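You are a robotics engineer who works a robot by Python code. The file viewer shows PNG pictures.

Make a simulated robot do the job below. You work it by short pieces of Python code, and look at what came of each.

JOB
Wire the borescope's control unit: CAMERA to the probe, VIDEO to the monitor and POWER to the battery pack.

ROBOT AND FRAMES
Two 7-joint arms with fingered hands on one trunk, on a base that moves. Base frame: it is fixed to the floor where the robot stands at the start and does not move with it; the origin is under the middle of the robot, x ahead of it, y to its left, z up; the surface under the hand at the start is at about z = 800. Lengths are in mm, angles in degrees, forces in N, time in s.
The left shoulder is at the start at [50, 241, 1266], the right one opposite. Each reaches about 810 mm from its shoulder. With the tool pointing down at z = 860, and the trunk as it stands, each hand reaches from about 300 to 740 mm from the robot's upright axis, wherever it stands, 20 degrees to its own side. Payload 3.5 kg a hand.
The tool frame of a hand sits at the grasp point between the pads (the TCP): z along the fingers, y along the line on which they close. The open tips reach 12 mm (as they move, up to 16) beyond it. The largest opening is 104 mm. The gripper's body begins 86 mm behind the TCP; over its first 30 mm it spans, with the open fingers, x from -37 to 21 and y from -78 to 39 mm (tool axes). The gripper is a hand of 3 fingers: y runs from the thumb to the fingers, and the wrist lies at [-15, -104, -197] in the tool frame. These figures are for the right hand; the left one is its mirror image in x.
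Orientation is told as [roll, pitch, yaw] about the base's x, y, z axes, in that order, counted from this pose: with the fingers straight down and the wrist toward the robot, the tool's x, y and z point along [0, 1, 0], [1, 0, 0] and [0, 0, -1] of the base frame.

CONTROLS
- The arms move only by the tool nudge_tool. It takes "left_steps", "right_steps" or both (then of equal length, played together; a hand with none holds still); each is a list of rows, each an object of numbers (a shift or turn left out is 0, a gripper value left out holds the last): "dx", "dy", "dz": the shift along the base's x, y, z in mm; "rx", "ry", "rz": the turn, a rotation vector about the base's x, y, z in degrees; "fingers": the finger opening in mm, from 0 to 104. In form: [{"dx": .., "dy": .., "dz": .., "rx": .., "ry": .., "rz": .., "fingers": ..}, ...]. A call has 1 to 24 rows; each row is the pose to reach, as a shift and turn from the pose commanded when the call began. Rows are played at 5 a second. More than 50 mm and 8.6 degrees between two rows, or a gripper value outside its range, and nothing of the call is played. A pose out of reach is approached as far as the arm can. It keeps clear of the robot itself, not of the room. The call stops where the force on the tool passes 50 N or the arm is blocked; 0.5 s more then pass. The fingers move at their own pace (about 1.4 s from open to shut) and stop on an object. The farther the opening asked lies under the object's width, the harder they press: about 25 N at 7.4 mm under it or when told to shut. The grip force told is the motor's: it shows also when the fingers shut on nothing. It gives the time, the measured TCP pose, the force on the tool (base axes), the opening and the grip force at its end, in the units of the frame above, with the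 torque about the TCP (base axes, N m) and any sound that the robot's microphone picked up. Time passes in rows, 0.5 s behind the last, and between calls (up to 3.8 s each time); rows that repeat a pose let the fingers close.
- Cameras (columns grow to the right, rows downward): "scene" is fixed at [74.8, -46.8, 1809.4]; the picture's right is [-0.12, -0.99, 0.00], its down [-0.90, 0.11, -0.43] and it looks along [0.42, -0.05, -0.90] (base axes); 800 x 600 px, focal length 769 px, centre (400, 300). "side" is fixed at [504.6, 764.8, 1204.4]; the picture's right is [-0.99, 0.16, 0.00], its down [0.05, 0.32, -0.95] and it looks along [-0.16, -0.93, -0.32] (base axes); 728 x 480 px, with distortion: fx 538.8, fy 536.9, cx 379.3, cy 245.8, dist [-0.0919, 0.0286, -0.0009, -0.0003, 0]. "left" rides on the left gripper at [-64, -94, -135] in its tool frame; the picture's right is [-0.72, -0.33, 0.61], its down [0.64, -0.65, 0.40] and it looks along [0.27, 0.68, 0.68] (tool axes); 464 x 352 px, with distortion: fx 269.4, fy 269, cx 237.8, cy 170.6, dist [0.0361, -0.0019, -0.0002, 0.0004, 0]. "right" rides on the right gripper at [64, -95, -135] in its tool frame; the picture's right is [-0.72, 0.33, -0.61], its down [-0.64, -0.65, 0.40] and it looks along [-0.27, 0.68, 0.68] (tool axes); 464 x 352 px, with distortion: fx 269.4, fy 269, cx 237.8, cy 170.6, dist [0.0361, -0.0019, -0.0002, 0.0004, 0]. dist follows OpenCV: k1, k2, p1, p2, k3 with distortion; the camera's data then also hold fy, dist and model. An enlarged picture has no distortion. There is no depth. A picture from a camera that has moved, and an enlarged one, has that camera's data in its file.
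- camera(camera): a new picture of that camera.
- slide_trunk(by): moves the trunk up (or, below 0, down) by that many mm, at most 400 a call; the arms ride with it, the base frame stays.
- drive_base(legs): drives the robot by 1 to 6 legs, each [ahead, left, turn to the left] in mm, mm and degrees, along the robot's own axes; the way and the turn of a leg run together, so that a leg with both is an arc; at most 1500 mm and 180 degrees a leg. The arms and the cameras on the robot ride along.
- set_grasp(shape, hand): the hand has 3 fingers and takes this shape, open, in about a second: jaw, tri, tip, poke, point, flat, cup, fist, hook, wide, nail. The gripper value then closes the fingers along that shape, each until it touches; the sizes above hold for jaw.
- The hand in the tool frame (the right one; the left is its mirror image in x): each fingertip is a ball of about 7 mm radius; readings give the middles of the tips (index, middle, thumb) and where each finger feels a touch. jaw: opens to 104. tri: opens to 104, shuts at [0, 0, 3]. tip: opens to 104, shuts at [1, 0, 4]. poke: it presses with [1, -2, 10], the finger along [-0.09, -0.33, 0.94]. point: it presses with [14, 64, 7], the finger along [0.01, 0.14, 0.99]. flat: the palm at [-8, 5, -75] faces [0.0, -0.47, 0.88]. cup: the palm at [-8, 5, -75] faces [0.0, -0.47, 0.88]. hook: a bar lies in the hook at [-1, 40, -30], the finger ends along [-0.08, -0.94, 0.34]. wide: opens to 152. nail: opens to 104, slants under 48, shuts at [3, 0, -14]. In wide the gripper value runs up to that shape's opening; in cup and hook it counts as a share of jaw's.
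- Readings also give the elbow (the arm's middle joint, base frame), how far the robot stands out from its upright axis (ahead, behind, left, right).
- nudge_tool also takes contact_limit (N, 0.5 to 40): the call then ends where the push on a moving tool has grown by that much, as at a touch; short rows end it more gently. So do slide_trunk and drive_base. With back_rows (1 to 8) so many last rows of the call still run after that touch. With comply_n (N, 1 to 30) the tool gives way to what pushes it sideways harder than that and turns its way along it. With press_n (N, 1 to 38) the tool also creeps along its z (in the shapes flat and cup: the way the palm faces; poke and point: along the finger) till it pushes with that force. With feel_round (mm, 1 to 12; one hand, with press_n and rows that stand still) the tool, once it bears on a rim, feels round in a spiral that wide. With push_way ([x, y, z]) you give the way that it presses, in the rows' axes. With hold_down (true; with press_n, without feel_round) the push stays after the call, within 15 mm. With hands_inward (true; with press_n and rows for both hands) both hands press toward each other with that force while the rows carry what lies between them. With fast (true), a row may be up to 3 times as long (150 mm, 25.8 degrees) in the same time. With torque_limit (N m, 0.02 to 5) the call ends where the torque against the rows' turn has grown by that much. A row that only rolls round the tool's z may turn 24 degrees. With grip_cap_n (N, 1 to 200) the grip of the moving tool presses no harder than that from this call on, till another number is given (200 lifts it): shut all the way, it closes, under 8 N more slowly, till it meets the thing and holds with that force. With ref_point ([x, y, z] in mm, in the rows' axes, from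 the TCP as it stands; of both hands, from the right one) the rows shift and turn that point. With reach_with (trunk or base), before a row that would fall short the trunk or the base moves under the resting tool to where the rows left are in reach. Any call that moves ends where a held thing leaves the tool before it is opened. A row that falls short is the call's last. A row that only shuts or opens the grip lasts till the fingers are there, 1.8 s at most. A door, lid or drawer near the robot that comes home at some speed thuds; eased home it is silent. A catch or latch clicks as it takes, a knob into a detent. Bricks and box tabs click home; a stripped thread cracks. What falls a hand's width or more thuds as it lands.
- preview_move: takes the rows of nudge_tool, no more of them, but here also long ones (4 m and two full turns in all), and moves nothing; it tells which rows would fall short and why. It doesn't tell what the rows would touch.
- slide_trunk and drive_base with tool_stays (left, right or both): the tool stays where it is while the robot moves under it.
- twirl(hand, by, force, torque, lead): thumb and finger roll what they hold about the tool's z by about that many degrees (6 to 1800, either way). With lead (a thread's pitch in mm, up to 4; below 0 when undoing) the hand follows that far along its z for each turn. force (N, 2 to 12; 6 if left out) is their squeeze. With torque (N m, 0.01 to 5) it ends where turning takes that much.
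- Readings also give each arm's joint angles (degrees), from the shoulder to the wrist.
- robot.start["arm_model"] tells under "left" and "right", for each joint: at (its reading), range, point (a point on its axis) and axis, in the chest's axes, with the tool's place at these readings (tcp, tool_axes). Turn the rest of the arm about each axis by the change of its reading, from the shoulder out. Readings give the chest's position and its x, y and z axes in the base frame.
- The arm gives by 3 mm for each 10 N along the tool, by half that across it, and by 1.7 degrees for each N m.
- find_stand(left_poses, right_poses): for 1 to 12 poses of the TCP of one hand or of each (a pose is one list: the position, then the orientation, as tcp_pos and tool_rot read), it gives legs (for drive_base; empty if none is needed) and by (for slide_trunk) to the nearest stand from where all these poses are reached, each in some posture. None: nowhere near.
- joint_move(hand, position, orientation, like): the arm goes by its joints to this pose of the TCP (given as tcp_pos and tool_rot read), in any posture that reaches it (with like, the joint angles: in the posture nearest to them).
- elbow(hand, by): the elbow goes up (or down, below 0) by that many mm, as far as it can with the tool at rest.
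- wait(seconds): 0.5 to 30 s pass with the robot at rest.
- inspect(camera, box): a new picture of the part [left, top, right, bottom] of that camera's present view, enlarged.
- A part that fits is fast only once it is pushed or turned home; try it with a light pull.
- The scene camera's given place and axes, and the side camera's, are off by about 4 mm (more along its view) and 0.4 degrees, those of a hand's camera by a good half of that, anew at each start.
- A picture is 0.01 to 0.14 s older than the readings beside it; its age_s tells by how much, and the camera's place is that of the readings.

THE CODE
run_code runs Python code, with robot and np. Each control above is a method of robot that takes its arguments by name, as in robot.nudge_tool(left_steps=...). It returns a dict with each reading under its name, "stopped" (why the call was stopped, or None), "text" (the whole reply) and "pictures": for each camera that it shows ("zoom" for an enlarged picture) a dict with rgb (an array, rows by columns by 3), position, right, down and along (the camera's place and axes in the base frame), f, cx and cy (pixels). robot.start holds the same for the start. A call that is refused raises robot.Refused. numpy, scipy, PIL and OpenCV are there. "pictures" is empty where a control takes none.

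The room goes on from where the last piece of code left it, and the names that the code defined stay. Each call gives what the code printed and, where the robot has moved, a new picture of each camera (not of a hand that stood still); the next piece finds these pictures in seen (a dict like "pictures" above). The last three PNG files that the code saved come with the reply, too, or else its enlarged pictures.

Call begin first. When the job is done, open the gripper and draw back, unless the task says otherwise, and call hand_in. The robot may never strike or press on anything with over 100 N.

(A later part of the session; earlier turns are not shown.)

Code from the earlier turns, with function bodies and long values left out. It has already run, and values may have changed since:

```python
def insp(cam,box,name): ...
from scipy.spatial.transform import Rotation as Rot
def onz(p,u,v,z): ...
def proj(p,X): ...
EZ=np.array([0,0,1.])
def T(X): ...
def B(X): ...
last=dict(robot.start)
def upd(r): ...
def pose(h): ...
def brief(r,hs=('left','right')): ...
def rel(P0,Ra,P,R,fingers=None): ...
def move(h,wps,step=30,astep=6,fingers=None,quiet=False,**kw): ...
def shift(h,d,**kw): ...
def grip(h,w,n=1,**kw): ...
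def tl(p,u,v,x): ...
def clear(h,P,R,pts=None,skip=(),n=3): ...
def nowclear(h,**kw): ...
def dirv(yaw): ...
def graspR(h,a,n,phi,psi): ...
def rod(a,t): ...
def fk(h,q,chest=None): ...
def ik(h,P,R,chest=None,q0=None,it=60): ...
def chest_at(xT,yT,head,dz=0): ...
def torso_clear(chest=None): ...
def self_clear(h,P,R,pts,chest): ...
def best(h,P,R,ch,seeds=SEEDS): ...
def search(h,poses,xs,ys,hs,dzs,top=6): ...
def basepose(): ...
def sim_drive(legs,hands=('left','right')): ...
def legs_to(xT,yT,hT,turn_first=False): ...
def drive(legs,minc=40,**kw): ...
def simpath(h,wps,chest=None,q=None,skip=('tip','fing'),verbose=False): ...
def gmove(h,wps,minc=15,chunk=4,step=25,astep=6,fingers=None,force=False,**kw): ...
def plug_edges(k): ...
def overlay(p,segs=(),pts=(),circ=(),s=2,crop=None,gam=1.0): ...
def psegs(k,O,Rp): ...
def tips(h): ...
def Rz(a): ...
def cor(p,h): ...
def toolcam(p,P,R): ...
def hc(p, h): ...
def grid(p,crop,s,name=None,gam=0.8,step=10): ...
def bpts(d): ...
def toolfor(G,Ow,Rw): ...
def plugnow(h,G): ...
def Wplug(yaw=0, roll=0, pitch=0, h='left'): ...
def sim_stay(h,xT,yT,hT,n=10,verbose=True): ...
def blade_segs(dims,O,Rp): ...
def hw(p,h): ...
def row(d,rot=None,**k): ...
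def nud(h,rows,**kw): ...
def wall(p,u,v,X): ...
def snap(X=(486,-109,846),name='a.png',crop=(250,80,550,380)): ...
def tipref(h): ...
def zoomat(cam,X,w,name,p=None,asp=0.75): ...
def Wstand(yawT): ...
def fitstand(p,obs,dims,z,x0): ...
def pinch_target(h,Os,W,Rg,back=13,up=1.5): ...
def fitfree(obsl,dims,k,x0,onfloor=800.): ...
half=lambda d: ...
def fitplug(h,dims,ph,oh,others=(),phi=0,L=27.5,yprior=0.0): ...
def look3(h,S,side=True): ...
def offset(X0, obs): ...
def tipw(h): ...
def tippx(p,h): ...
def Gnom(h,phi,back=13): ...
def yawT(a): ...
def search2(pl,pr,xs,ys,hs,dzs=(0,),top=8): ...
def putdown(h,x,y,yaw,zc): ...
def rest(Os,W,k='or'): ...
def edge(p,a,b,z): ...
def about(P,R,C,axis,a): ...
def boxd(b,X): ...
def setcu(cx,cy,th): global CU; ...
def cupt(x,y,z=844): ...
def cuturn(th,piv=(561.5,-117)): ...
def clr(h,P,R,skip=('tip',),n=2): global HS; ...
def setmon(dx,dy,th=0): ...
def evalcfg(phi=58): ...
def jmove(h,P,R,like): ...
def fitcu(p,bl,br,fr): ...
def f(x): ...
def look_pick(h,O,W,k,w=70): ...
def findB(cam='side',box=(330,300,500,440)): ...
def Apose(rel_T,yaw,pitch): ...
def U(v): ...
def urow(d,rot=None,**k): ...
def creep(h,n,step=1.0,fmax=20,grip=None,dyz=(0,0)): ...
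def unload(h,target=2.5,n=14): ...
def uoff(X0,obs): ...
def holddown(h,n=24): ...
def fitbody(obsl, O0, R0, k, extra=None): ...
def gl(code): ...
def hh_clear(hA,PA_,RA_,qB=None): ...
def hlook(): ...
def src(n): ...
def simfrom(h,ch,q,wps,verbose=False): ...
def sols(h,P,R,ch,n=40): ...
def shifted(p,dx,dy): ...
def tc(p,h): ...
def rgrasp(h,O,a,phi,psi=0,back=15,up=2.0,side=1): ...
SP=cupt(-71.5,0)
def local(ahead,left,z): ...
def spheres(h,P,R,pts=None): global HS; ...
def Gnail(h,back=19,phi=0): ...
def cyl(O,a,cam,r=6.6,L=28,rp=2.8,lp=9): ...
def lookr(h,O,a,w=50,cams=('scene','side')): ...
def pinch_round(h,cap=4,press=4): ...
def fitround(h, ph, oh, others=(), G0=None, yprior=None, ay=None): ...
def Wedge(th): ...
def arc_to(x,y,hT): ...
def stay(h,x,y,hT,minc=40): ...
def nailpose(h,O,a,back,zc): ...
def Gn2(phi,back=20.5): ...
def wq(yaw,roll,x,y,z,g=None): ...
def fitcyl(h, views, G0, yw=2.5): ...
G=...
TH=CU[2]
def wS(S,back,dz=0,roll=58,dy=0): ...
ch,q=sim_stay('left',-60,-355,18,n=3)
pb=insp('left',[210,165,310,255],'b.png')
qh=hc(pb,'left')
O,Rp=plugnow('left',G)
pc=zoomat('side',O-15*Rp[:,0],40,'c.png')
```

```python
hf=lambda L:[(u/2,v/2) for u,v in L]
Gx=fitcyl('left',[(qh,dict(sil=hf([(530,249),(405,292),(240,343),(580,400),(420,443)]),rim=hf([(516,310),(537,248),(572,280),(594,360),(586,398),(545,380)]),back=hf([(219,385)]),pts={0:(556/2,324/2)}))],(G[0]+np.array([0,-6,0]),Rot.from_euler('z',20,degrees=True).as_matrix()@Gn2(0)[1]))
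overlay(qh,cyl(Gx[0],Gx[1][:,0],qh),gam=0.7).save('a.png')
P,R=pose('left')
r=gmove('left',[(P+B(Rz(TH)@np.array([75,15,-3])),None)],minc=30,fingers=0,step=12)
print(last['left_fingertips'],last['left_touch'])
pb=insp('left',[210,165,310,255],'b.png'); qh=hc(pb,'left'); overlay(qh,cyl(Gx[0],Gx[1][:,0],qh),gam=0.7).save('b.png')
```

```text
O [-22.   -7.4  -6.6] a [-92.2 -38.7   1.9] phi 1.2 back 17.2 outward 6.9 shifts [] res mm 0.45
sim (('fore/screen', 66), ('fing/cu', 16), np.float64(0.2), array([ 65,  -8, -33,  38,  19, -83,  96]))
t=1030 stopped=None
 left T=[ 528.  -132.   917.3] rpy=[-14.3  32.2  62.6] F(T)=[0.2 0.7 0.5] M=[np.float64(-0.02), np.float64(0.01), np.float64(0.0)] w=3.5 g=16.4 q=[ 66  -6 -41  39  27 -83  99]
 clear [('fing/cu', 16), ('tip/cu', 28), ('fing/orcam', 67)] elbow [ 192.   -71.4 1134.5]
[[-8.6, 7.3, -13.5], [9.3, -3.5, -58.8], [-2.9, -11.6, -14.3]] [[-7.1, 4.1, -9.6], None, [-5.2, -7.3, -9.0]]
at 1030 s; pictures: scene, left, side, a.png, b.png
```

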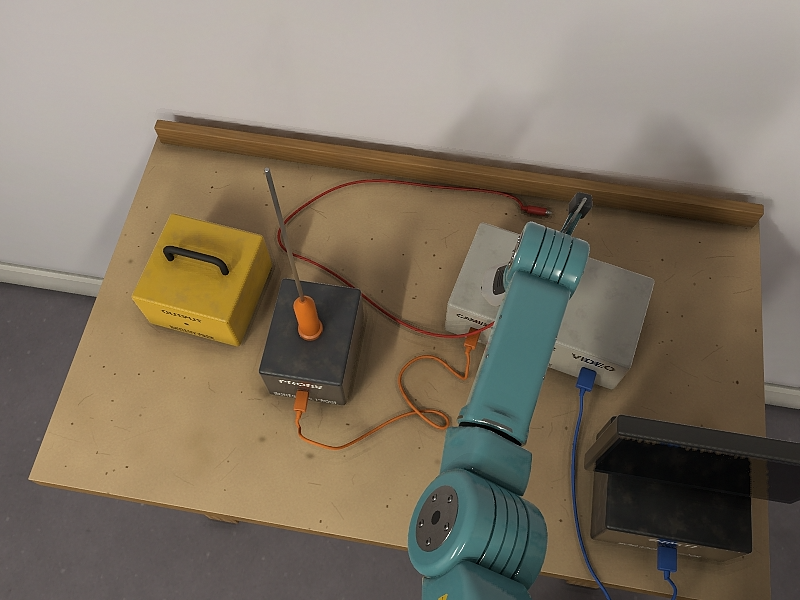

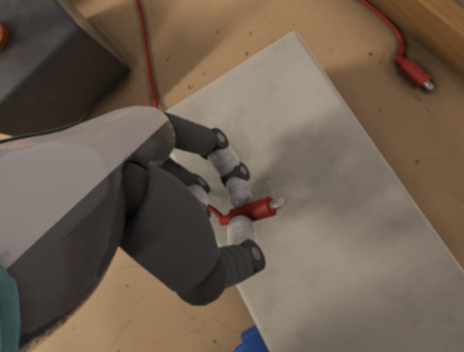

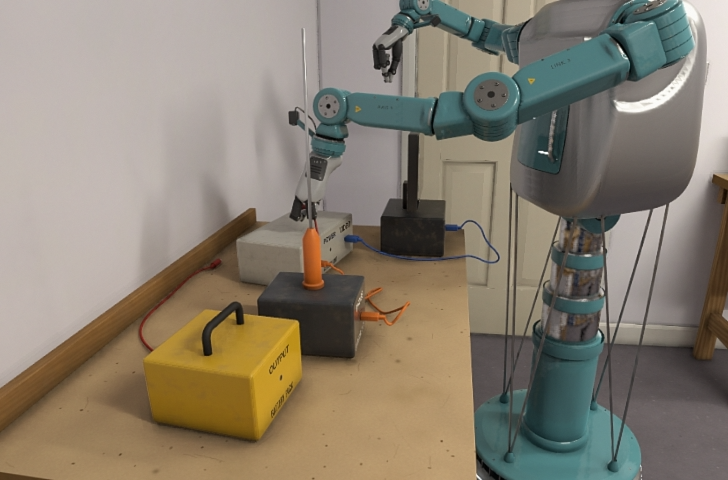

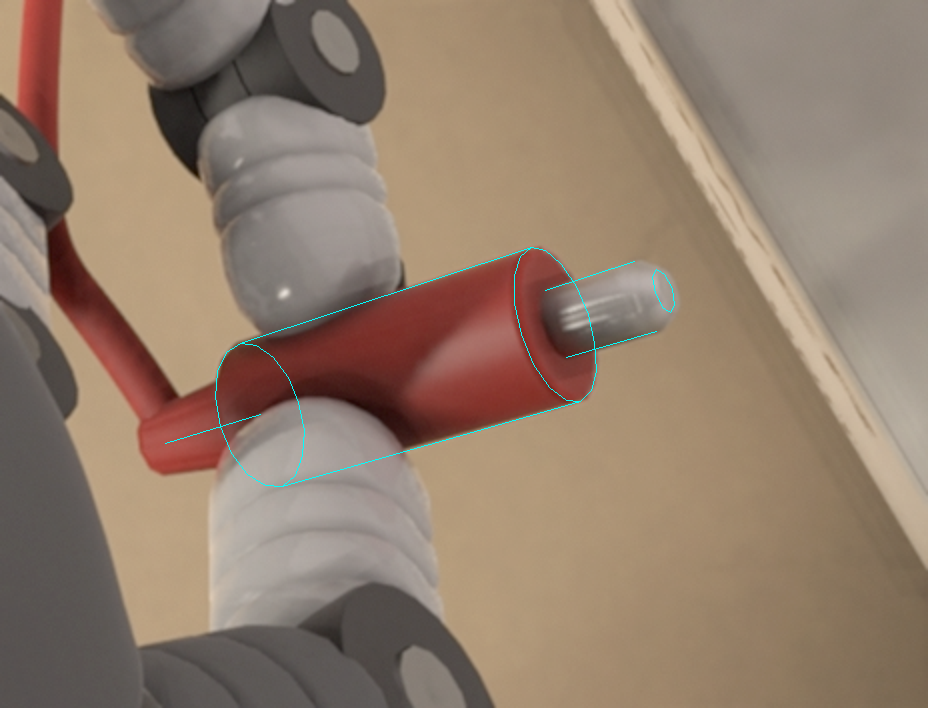

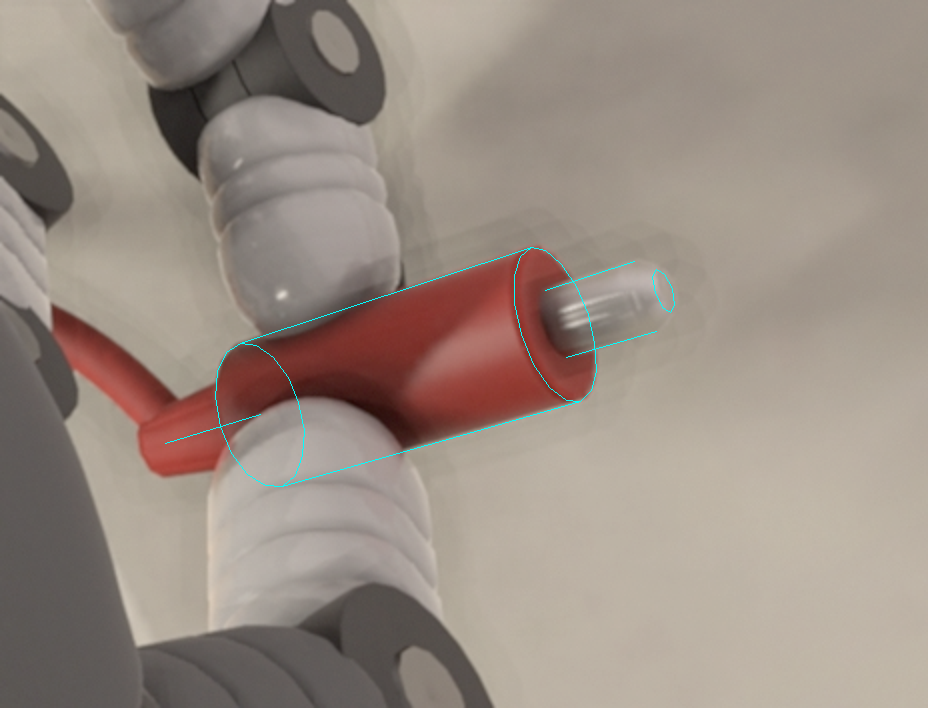

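```python
G=Gx
def nailR(yaw): 
    a=B([np.cos(np.radians(yaw)),np.sin(np.radians(yaw)),0]); return graspR('left',a,np.cross(EZ,a),0,0)
for yaw in (-60,-45):
    R2=nailR(yaw); P2=B([545,-105,898]); print(yaw,simpath('left',[(P2,R2)]))
    Cc=P2+R2@np.array([-3,-2,-14])-14*EZ; P3,R3=about(P2-14*EZ,R2,Cc,R2[:,1],-42); print('   lean',simpath('left',[(P2,R2),(P3,R3)]))
R2=nailR(-55); P2=B([545,-105,898])
r=gmove('left',[(P2+8*EZ,R2),(P2,R2)],minc=30,fingers=0,step=12,astep=5)
r=nud('left',[row([0,0,-1.0*i],fingers=0) for i in range(1,20)],contact_limit=2)
O,Rp=plugnow('left',G); print(T(O),T(Rp[:,0]))
```

```text
-60 (('fore/screen', 42), ('fing/cu', 14), np.float64(0.3), array([ 65,  -2, -61,  46,  18, -67,  60]))
   lean (('fore/screen', 42), ('fing/cu', -1), np.float64(0.3), array([ 49,  13, -48,  60,  36, -33,  59]))
-45 (('fore/screen', 25), ('fing/cu', 15), np.float64(0.4), array([ 68,  -9, -61,  35,  13, -71,  73]))
   lean (('fore/screen', 25), ('fing/cu', -1), np.float64(0.4), array([ 47,  11, -52,  66,   9, -41,  93]))
sim (('fore/screen', 37), ('fing/cu', 15), np.float64(0.3), array([ 66,  -4, -61,  44,  16, -69,  64]))
t=1034 stopped=None
 left T=[ 545.5 -106.   897.3] rpy=[-0.2  0.  18.5] F(T)=[-0.4 -0.1 -0.3] M=[np.float64(0.03), np.float64(0.01), np.float64(0.01)] w=2.4 g=16.1 q=[ 76  -1 -88  43  38 -64  75]
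 clear [('fing/cu', 14), ('tip/cu', 15), ('fore/screen', 46)] elbow [ 199.   -54.6 1159.3]
t=1037 stopped=stopped in row 13 (left hand): the force on the tool changed by as much as was asked; the commanded pose now lies on the row's line, as far along as the tool got
 left T=[ 545.2 -105.7  887. ] rpy=[ 0.   0.  18.6] F(T)=[ 0.5 -0.4  0.9] M=[np.float64(-0.03), np.float64(0.0), np.float64(0.01)] w=3.0 g=15.7 q=[ 75  -2 -88  41  38 -62  75]
   left_touch [[-0.7, 4.1, -9.3], None, [-0.7, -7.1, -12.3]]
[ 551.9 -128.   893.6] [ 0.2 -1.  -0. ]
at 1037 s; pictures: scene, left, side
```

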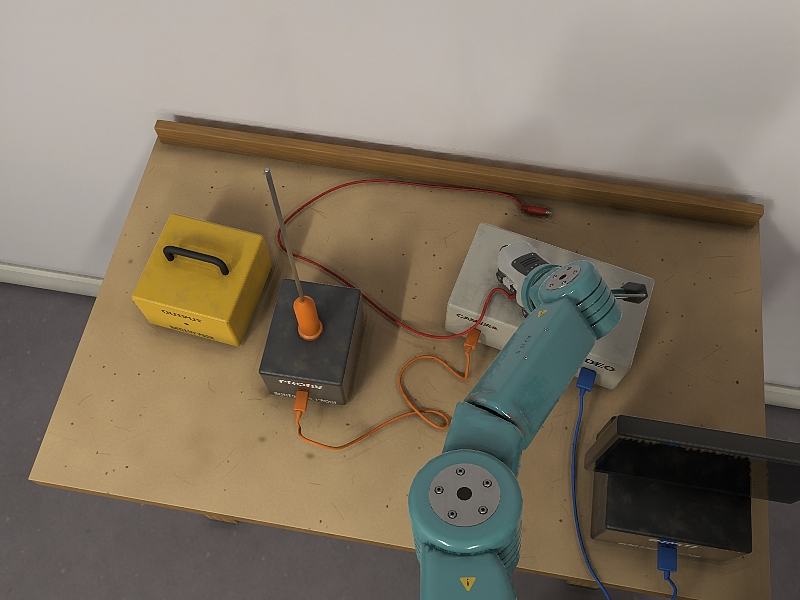

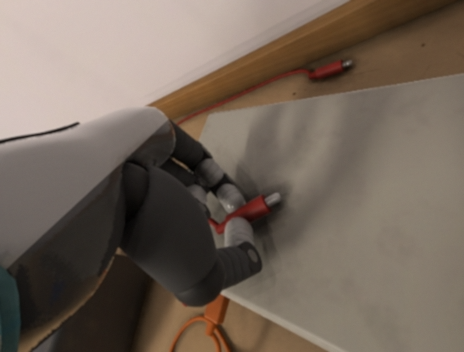

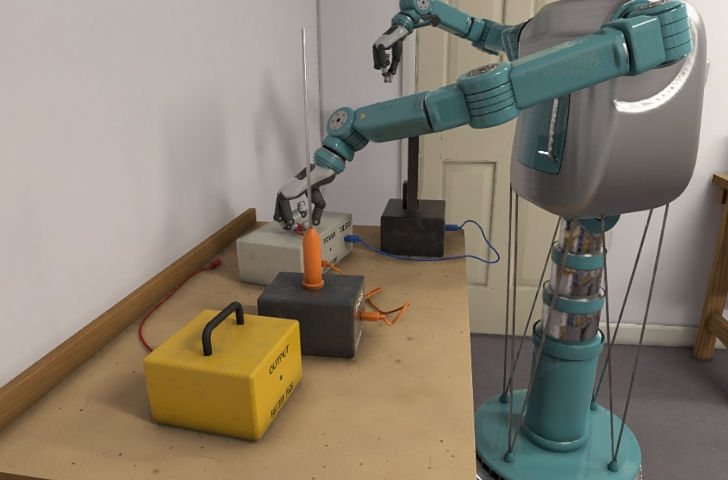

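```python
print(last['left_fingertips'])
r=nud('left',[row([0,0,0.5],fingers=f) for f in (3,6,9,12,15,17,17)],grip_cap_n=5)
print(last['left_fingertips'],[T(c) for c,_ in tips('left')])
pb=insp('left',[205,165,305,255],'b.png'); grid(pb,(0,0,464,354),2,'b.png',gam=0.7)
```

```text
[[-2.6, 8.1, -12.7], [9.3, -3.5, -58.8], [0.9, -11.8, -15.0]]
t=1039 stopped=None
 left T=[ 545.1 -105.5  886.8] rpy=[-0.1  0.  18.6] F(T)=[0.7 0.1 0.1] M=[np.float64(-0.01), np.float64(-0.02), np.float64(-0.01)] w=16.6 g=0.0 q=[ 75  -2 -88  41  38 -62  75]
   left_mean force [-0.4 -0.   0.1]
[[-3.6, 15.8, -12.9], [8.0, -3.9, -48.4], [-1.9, -16.7, -14.9]] [array([560.1, -99.3, 899.7]), array([ 537.3, -101.1,  935.2]), array([ 532.6, -116.6,  901.7])]
at 1039 s; pictures: scene, left, side, b.png
```

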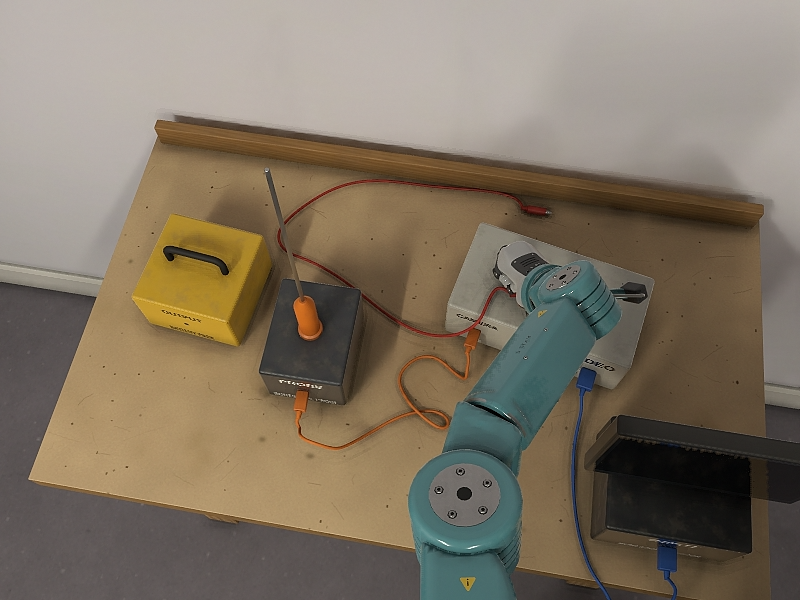

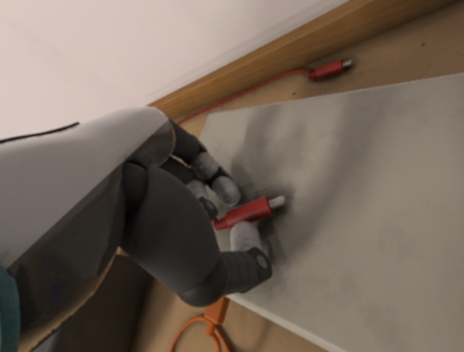

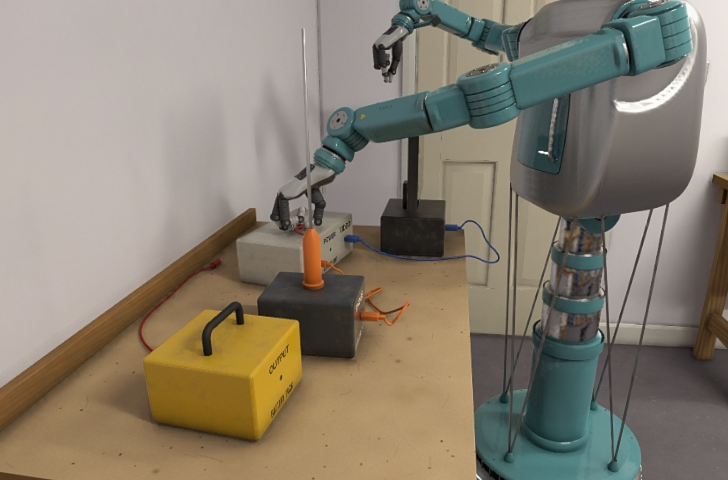

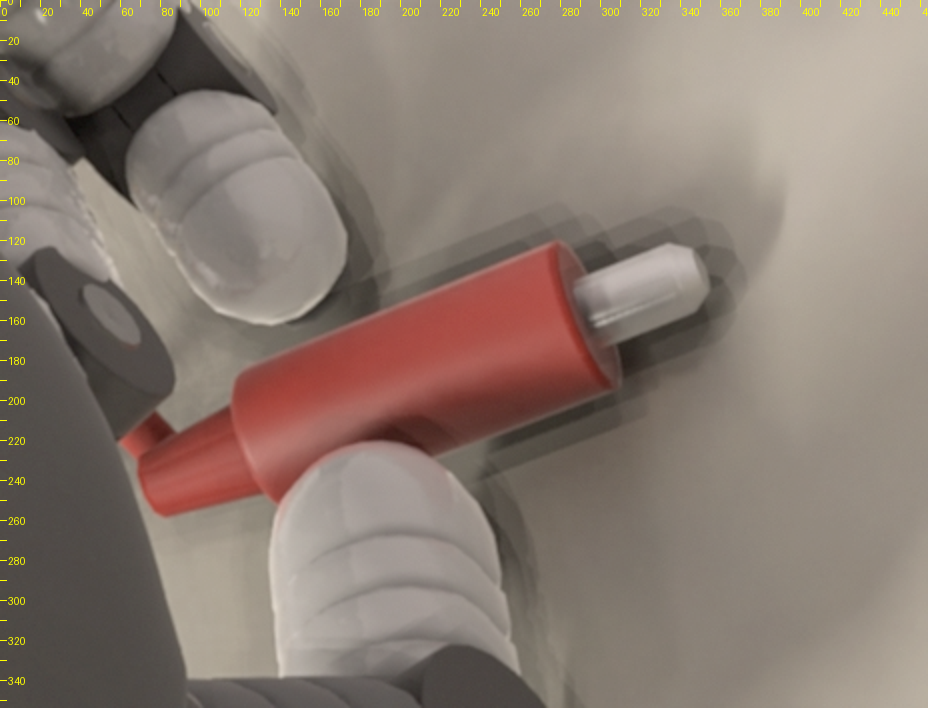

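```python
q_=hw(pb,'left'); X1=onz(q_,588/2,315/2,895); X2=onz(q_,262/2,440/2,895); print(T(X1),T(X2),np.linalg.norm(X1-X2))
aL=(X1-X2)/np.linalg.norm(X1-X2); OL=X1.copy(); print(np.degrees(np.arctan2(T(aL)[1],T(aL)[0])))
brief(last)
r=upd(robot.set_grasp(shape='jaw',hand='right')); r=grip('right',0,3,grip_cap_n=20)
HP=(B(cupt(10,-95,914)),yawT(65)); print(T(HP[0]))
print(simpath('right',[(B([520,-560,1130]),yawT(55)),(B([560,-400,1000]),yawT(65)),HP],verbose=True))
```

```text
[ 552. -128.  895.] [543.6 -98.1 895. ] 31.01767969571223
-74.32563019635522
t=1039 stopped=None
 left T=[ 545.1 -105.5  886.8] rpy=[-0.1  0.  18.6] F(T)=[0.7 0.1 0.1] M=[np.float64(-0.01), np.float64(-0.02), np.float64(-0.01)] w=16.6 g=0.0 q=[ 75  -2 -88  41  38 -62  75]
 right T=[ 428.1 -617.3 1170.1] rpy=[ 0.   0.  26.5] F(T)=[-0.3  0.3  0.2] M=[np.float64(-0.03), np.float64(-0.01), np.float64(0.01)] w=0.2 g=4.7 q=[ 75  99 -50 120 104 -68  -1]
[ 549.5 -244.7  914. ]
[ 446.5 -605.9 1162.1] [ 74  94 -51 117 102 -69  -3] 0 ('hand/screen', 239) ('fing/screen', 192) [ 169.2 -850.7 1277.9]
[ 464.9 -594.4 1154.1] [ 74  89 -51 113 100 -70  -5] 0 ('hand/screen', 235) ('tip/screen', 191) [ 191.9 -842.1 1268.4]
[ 483.2 -582.9 1146. ] [ 73  84 -51 109  99 -71  -8] 0 ('hand/screen', 233) ('tip/screen', 193) [ 213.5 -831.5 1258.7]
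[ 501.6 -571.5 1138. ] [ 74  80 -51 104  97 -71 -11] 0 ('hand/screen', 233) ('tip/screen', 198) [ 233.9 -819.1 1249.5]
[ 520. -560. 1130.] [ 74  75 -52 100  96 -72 -14] 0 ('cam/screen', 232) ('tip/screen', 205) [ 253.  -805.  1241.1]
[ 524.4 -542.2 1115.6] [ 73  72 -53  99  95 -71 -14] 0 ('cam/screen', 214) ('tip/screen', 198) [ 262.5 -796.7 1234.4]
[ 528.9 -524.4 1101.1] [ 72  70 -54  99  93 -69 -13] 0 ('cam/screen', 196) ('tip/screen', 193) [ 272.  -787.4 1227.2]
[ 533.3 -506.7 1086.7] [ 72  67 -55  98  91 -68 -13] 0 ('cam/screen', 179) ('fing/screen', 190) [ 281.4 -777.1 1219.8]
[ 537.8 -488.9 1072.2] [ 71  64 -56  96  89 -67 -13] 0 ('cam/screen', 163) ('fing/screen', 187) [ 290.5 -765.8 1212.2]
[ 542.2 -471.1 1057.8] [ 70  61 -57  95  87 -65 -14] 0 ('cam/screen', 149) ('fing/screen', 184) [ 299.3 -753.5 1204.5]
[ 546.7 -453.3 1043.3] [ 70  57 -59  93  86 -64 -14] 0 ('cam/screen', 136) ('fing/screen', 183) [ 307.6 -740.2 1196.9]
[ 551.1 -435.6 1028.9] [ 70  54 -60  90  84 -63 -15] 0 ('cam/screen', 126) ('fing/screen', 184) [ 315.3 -726.  1189.3]
[ 555.6 -417.8 1014.4] [ 69  51 -61  87  83 -62 -16] 0 ('cam/screen', 119) ('fing/cu', 164) [ 322.3 -710.8 1181.9]
[ 560. -400. 1000.] [ 69  47 -61  84  82 -61 -18] 0 ('cam/screen', 114) ('fing/cu', 142) [ 328.7 -694.6 1174.8]
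[ 558.7 -380.6  989.2] [ 69  44 -63  83  80 -60 -16] 0 ('cam/screen', 108) ('fing/cu', 122) [ 333.  -681.3 1169.1]
[ 557.4 -361.2  978.5] [ 68  41 -64  81  78 -59 -14] 0 ('cam/screen', 102) ('fing/cu', 103) [ 336.8 -667.2 1163.5]
[ 556.1 -341.8  967.8] [ 68  38 -65  79  76 -57 -13] 0 ('cam/screen', 96) ('tip/cu', 84) [ 340.  -652.1 1158.1]
[ 554.8 -322.3  957. ] [ 68  35 -66  77  74 -56 -12] 0 ('cam/screen', 92) ('tip/cu', 66) [ 342.6 -636.2 1152.9]
[ 553.4 -302.9  946.2] [ 68  32 -66  75  73 -55 -11] 0 ('fore/screen', 85) ('tip/cu', 49) [ 344.5 -619.4 1148. ]
[ 552.1 -283.5  935.5] [ 68  29 -67  71  71 -54 -11] 0 ('fore/screen', 71) ('tip/cu', 36) [ 345.5 -601.7 1143.5]
[ 550.8 -264.1  924.8] [ 68  25 -68  68  70 -52 -11] 0 ('fore/screen', 57) ('tip/cu', 25) [ 345.5 -582.9 1139.4]
[ 549.5 -244.7  914. ] [ 68  21 -69  64  69 -51 -11] 0 ('fore/screen', 45) ('tip/cu', 15) [ 344.5 -563.1 1135.9]
(('fore/screen', 45), ('tip/cu', 15), np.float64(0.0), array([ 68,  21, -69,  64,  69, -51, -11]))
at 1046 s; pictures: scene, right, side
```

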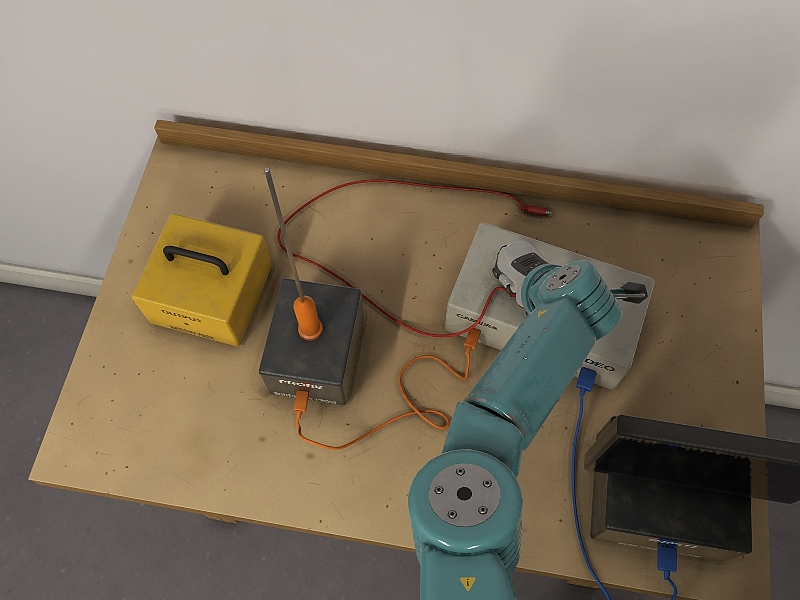

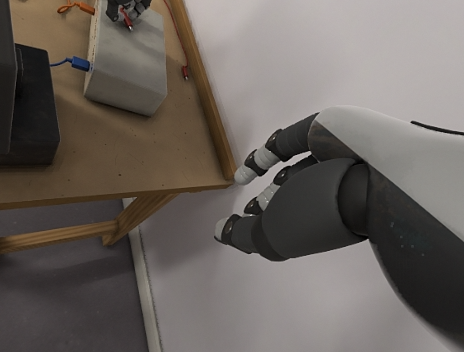

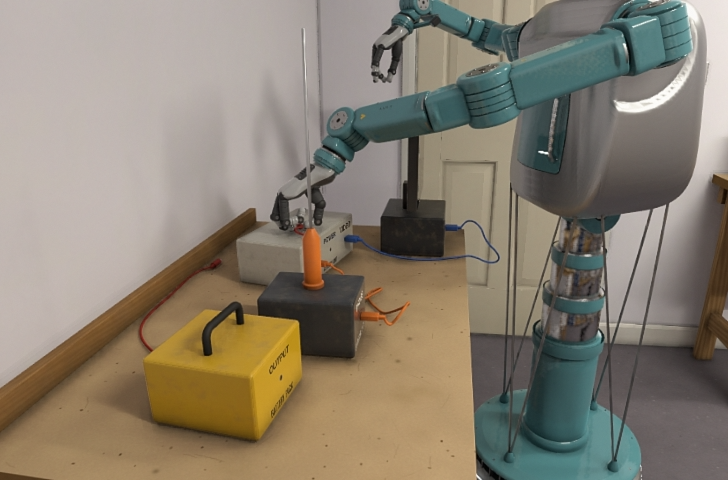

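```python
r=gmove('right',[(B([520,-560,1130]),yawT(55)),(B([560,-380,985]),yawT(65))],minc=40)
upd(robot.wait(seconds=0.5))
pb=insp('left',[205,165,305,255],'b.png'); qh=hc(pb,'left'); Pn,Rn=pose('left')
Gl=fitcyl('left',[(qh,dict(sil=hf([(553,241),(400,305),(250,367),(612,390),(435,454)]),rim=hf([(562,310),(590,275),(620,372),(580,360)]),back=hf([(233,400),(262,485)]),pts={0:(588/2,315/2)}))],Gn2(0),yw=0.5)
O,Rp=plugnow('left',Gl); print(T(O),T(Rp[:,0])*100)
overlay(qh,cyl(Gl[0],Gl[1][:,0],qh),circ=[(np.array(t),7) for t in last['left_fingertips']],gam=0.7).save('b.png')
pr=zoomat('right',O-10*Rp[:,0],50,'a.png'); q=hw(pr,'right'); overlay(q,cyl(O,Rp[:,0],q),circ=tips('left'),gam=0.7).save('a.png')
```

```text
sim (('cam/screen', 107), ('fing/cu', 118), np.float64(0.0), array([ 68,  44, -63,  82,  80, -59, -16]))
t=1053 stopped=None
 right T=[ 559.7 -381.5  984.9] rpy=[ 0.3  0.2 48.4] F(T)=[-0.  -0.5 -0.6] M=[np.float64(-0.03), np.float64(0.02), np.float64(0.01)] w=0.2 g=19.7 q=[ 68  44 -62  82  80 -60 -17]
 clear [('cam/screen', 109), ('fing/cu', 118), ('tip/cu', 122)] elbow [ 330.5 -680.9 1166. ]
O [-21.6  -5.8  -6.2] a [-95.8 -24.7  14.4] phi 8.5 back 20.5 outward 4.8 shifts [] res mm 0.22
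[ 552.8 -126.4  893. ] [ 35.  -92.6 -14.2]
at 1054 s; pictures: scene, right, side, b.png, a.png
```

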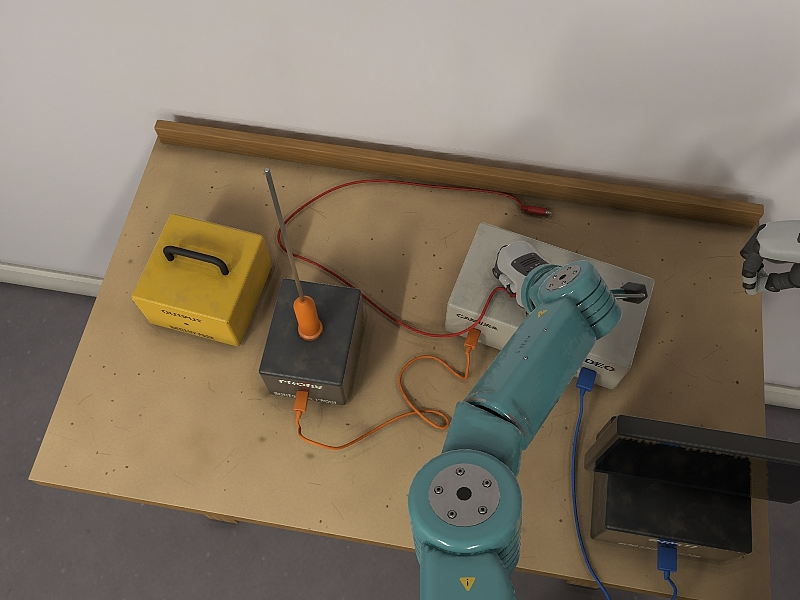

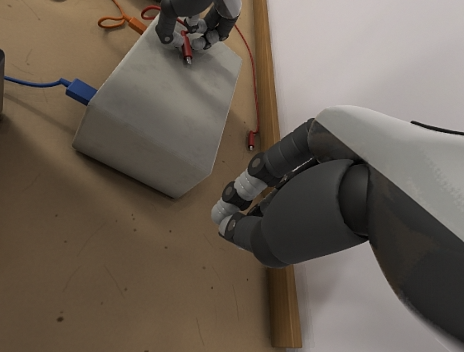

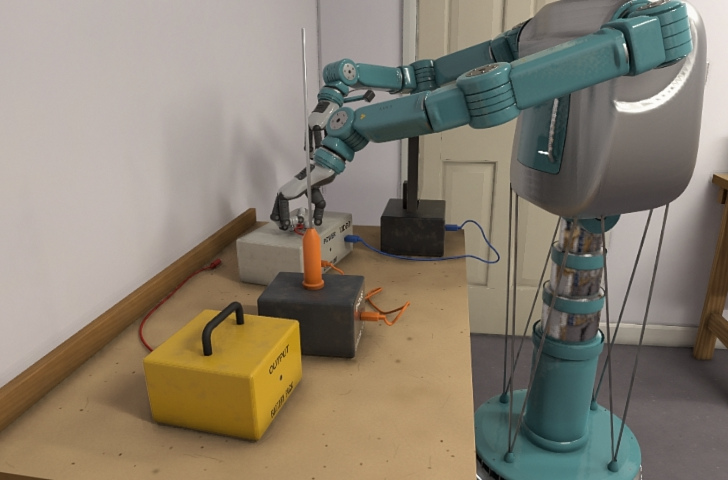

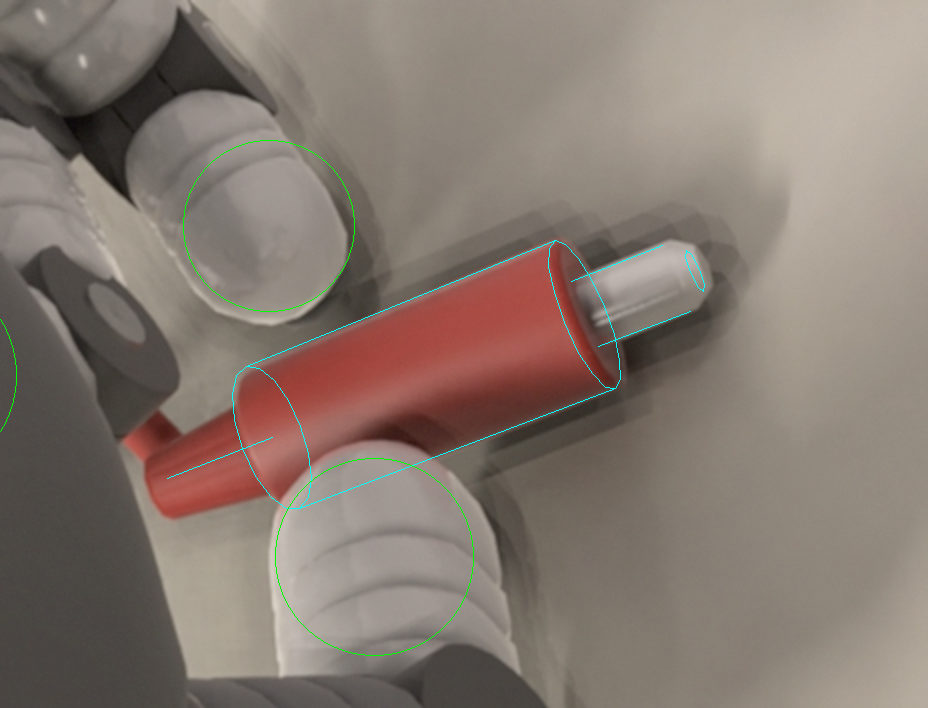

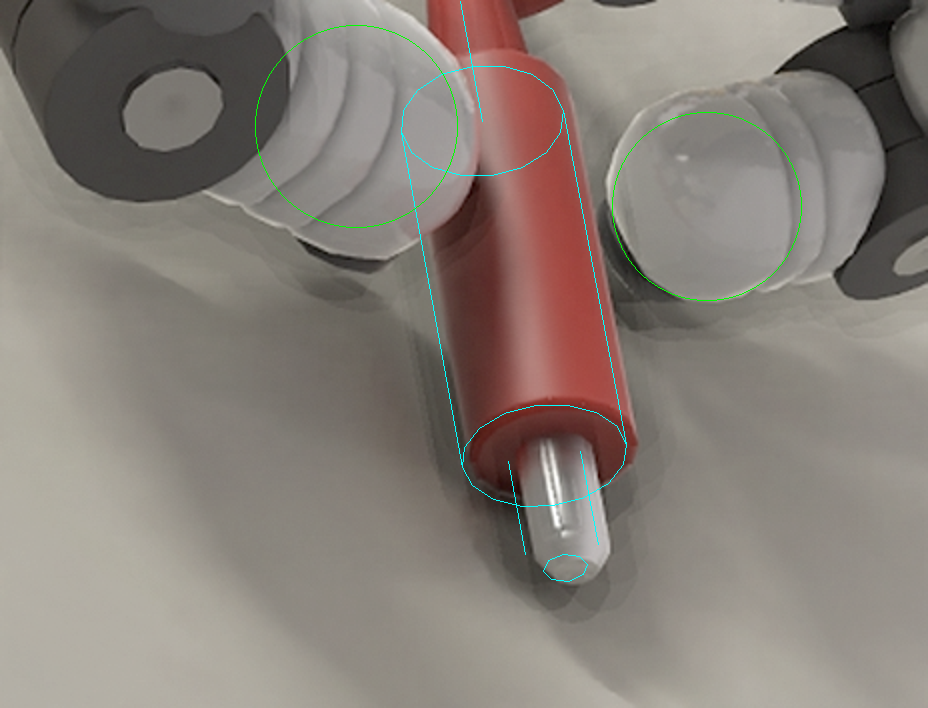

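```python
aL=Rp[:,0].copy(); aL[2]=0; aL/=np.linalg.norm(aL); OL=O.copy()
pL=nailpose('left',OL,aL,19.5,900.5)
r=gmove('left',[pL],minc=30,fingers=17,astep=4,step=5)
r=nud('left',[row([0,0,-0.7*i]) for i in range(1,10)],contact_limit=1.5)
print([T(c) for c,_ in tips('left')])
r=nud('left',[row([0,0,0])]*4+[row([0,0,0],fingers=0)]*8,press_n=3,grip_cap_n=5)
print(last['left_fingertips'],[T(c) for c,_ in tips('left')])
r=nud('left',[row([0,0,d],fingers=0) for d in (2,3,3,3)])
print(last['left_fingertips'])
pb=insp('left',[205,165,305,255],'b.png'); grid(pb,(0,0,464,354),2,'b.png',gam=0.7)
pr=zoomat('right',O-10*Rp[:,0],50,'a.png'); grid(pr,(0,0,464,354),2,'a.png',gam=0.7)
```

```text
sim (('fore/screen', 45), ('fing/cu', 2), np.float64(0.5), array([ 74,   4, -88,  48,  41, -55,  62]))
t=1055 stopped=None
 left T=[ 546.7 -104.1  886.9] rpy=[ 0.2 -0.1  4.1] F(T)=[ 0.   0.2 -0.2] M=[np.float64(-0.02), np.float64(-0.01), np.float64(-0.04)] w=16.6 g=0.1 q=[ 74   3 -87  47  40 -55  61]
 clear [('fing/cu', 4), ('tip/cu', 6), ('fore/screen', 59)] elbow [ 188.4  -30.2 1151.1]
t=1057 stopped=stopped in row 9 (left hand): the force on the tool changed by as much as was asked; the commanded pose now lies on the row's line, as far along as the tool got
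 left T=[ 546.8 -105.   883.4] rpy=[ 0.2 -0.1  4.2] F(T)=[-0.   0.5  1. ] M=[np.float64(-0.01), np.float64(0.0), np.float64(0.01)] w=17.9 g=0.1 q=[ 74   3 -87  46  40 -55  62]
[array([ 562.6, -101.7,  897.1]), array([539.8, -99. , 930.2]), array([ 531.8, -112.7,  898.3])]
t=1060 stopped=None
 left T=[ 545.  -103.5  882.2] rpy=[ 0.1 -0.2  4.3] F(T)=[1.1 2.  2. ] M=[np.float64(-0.04), np.float64(-0.06), np.float64(0.03)] w=8.6 g=5.2 q=[ 74   3 -87  47  40 -55  62]
   left_mean force [0.9 0.4 3. ]
   left_touch [[-5.2, 8.5, -11.5], None, [-3.6, -5.3, -16.1]]
[[-4.4, 9.8, -14.3], [8.3, -2.9, -56.3], [-2.1, -12.6, -16.3]] [array([ 555.7, -104.2,  896.5]), array([539.2, -97. , 938.5]), array([ 533.9, -110. ,  898.5])]
t=1061 stopped=None
 left T=[ 545.9 -105.5  884.6] rpy=[ 0.2 -0.2  4.2] F(T)=[-0.7  0.4  0. ] M=[np.float64(-0.02), np.float64(0.0), np.float64(-0.05)] w=8.1 g=4.9 q=[ 74   3 -87  47  40 -55  62]
   left_mean force [-0.1 -0.3 -0.1]
   left_touch [[-4.7, 5.0, -13.9], None, [-2.6, -6.4, -15.7]]
[[-4.4, 9.8, -14.3], [8.1, -2.8, -57.8], [-2.1, -12.6, -16.3]]
at 1061 s; pictures: scene, left, side, b.png, a.png
```

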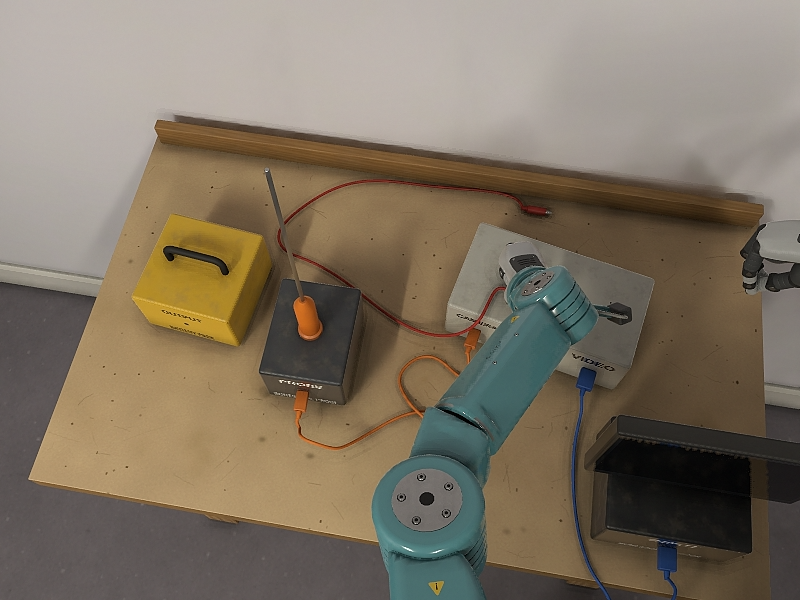

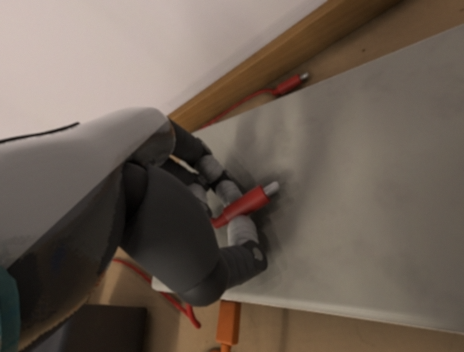

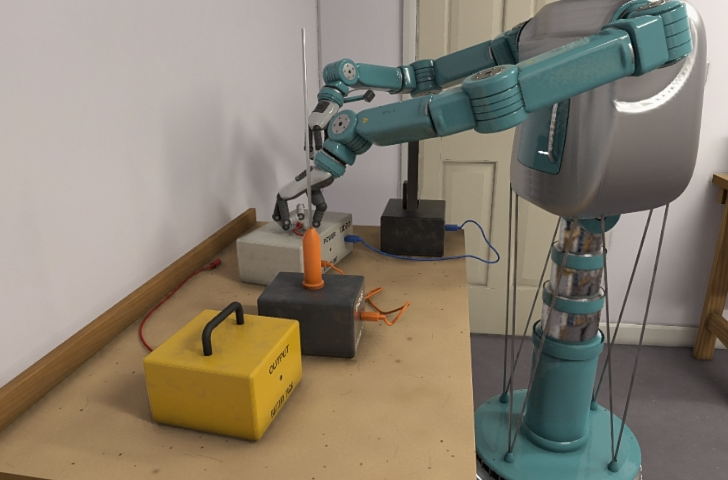

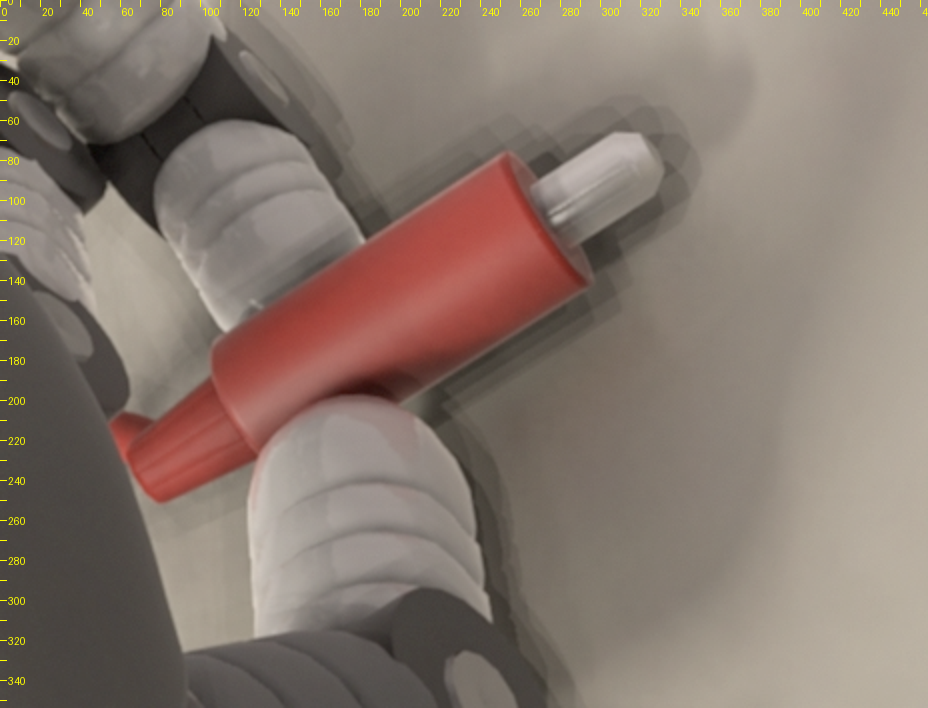

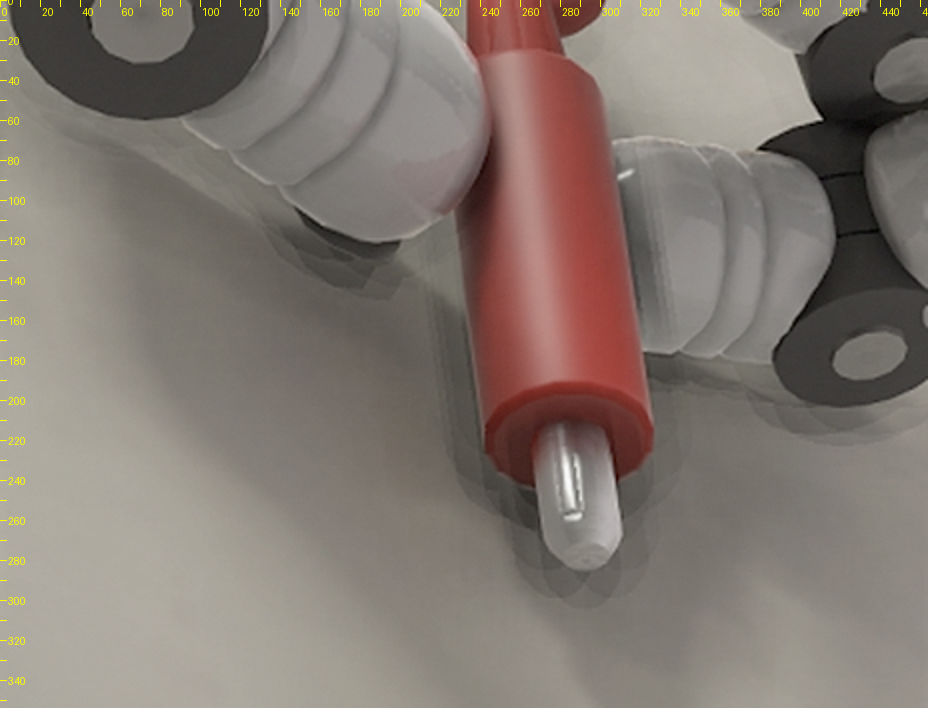

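```python
qh=hc(pb,'left'); Pn,Rn=pose('left'); qr=toolcam(hw(pr,'right'),Pn,Rn)
Gl=fitcyl('left',[(qh,dict(sil=hf([(503,153),(365,241),(225,337),(590,284),(405,400)]),rim=hf([(525,208),(553,255),(540,182),(585,255)]),back=hf([(212,370),(240,430)]),pts={0:(549/2,217/2)})),
  (qr,dict(sil=hf([(485,435),(457,220),(654,430),(606,110)]),rim=hf([(570,393),(520,403),(620,402),(505,473),(635,467)]),back=hf([(530,50),(585,67)]),pts={0:(569/2,440/2)}))],Gn2(10),yw=1.5)
O,Rp=plugnow('left',Gl); print(T(O),T(Rp[:,0])*100)
overlay(qh,cyl(Gl[0],Gl[1][:,0],qh),gam=0.7).save('b.png')
d=np.array((569/2,440/2))-proj(qr,Gl[0]); overlay(shifted(qr,*d),cyl(Gl[0],Gl[1][:,0],qr),gam=0.7).save('a.png')
```

```text
O [-24.1   0.  -10.5] a [-98.8  -3.9  15.2] phi 8.7 back 21.3 outward 1.6 shifts [ 1.  -2.7] res mm 0.42
[ 554.5 -128.1  895. ] [ 31.5 -93.6 -15.5]
at 1061 s; pictures: b.png, a.png
```

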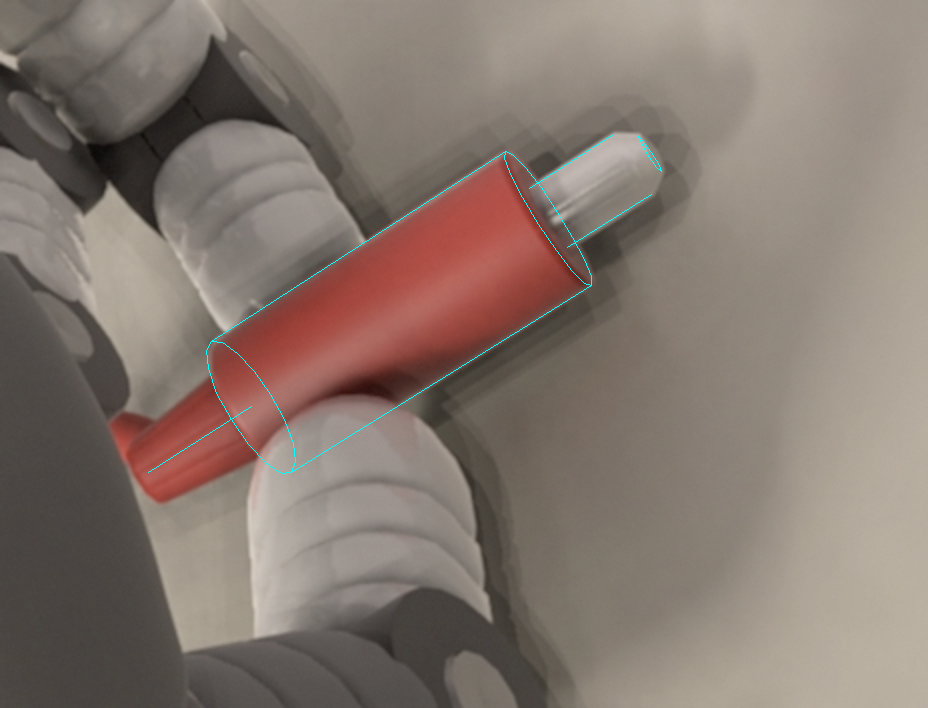

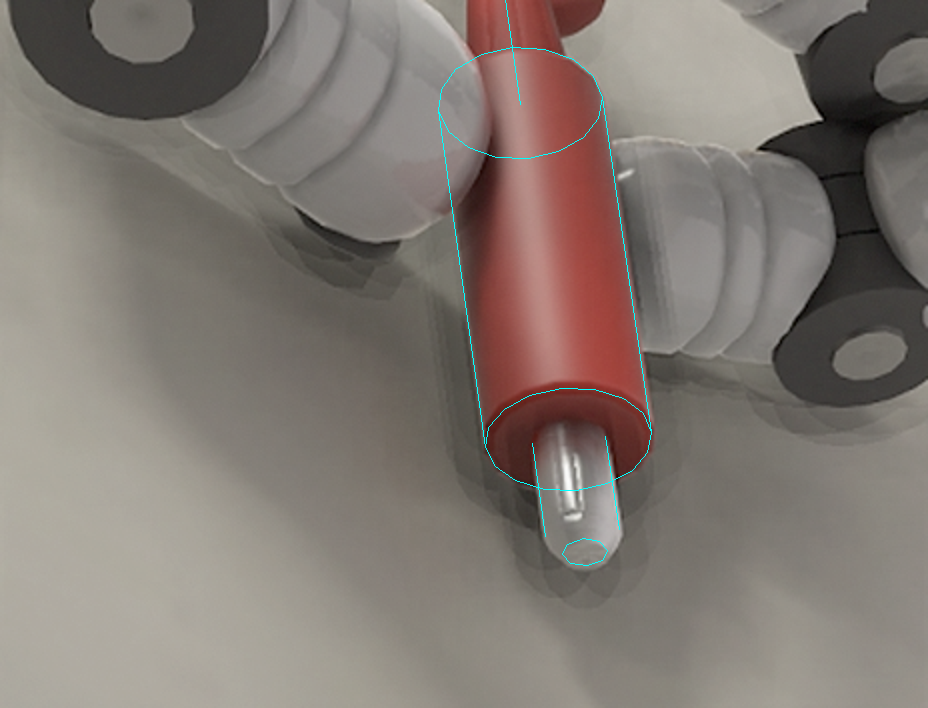

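```python
P,R=pose('left'); ft=np.array(last['left_fingertips']); C=P+R@((ft[0]+ft[2])/2); print(T(C))
P2,R2=about(P,R,C,R[:,1],-44); print(clear('left',P2,R2,None,n=3),simpath('left',[(P2,R2)]))
rows=[]
for a in np.arange(2.75,44.1,2.75):
    P2,R2=about(P,R,C,R[:,1],-a); rows.append(rel(P,R,P2+EZ*(-0.5*a/44),R2,0))
r=nud('left',rows,contact_limit=3.0,grip_cap_n=4)
print(last['left_fingertips'],[T(c) for c,_ in tips('left')])
pb=insp('left',[205,165,305,255],'b.png'); grid(pb,(0,0,464,354),2,'b.png',gam=0.7)
pr=zoomat('right',C,70,'a.png'); grid(pr,(0,0,464,354),2,'a.png',gam=0.7)
```

```text
[ 545.7 -109.1  899.9]
[('fing/cu', 0), ('tip/cu', 2), ('hand/cu', 42)] (('hand/cu', 42), ('fing/cu', 0), np.float64(0.3), array([ 62,  17, -74,  52,  76, -21,  41]))
t=1064 stopped=None
 left T=[ 548.9 -115.9  888. ] rpy=[-44.2  -0.2   3.8] F(T)=[-0.4 -0.   0.1] M=[np.float64(-0.02), np.float64(-0.01), np.float64(0.0)] w=7.9 g=3.8 q=[ 61  17 -72  51  78 -21  37]
   left_touch [[-4.4, 5.6, -15.2], None, [-3.2, -6.6, -14.6]]
[[-2.9, 10.3, -14.2], [7.7, -2.8, -56.8], [-2.1, -12.4, -14.9]] [array([ 555.8, -105. ,  900.2]), array([530.4, -74.6, 923.3]), array([ 534.1, -111.9,  900.1])]
at 1065 s; pictures: scene, left, side, b.png, a.png
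```

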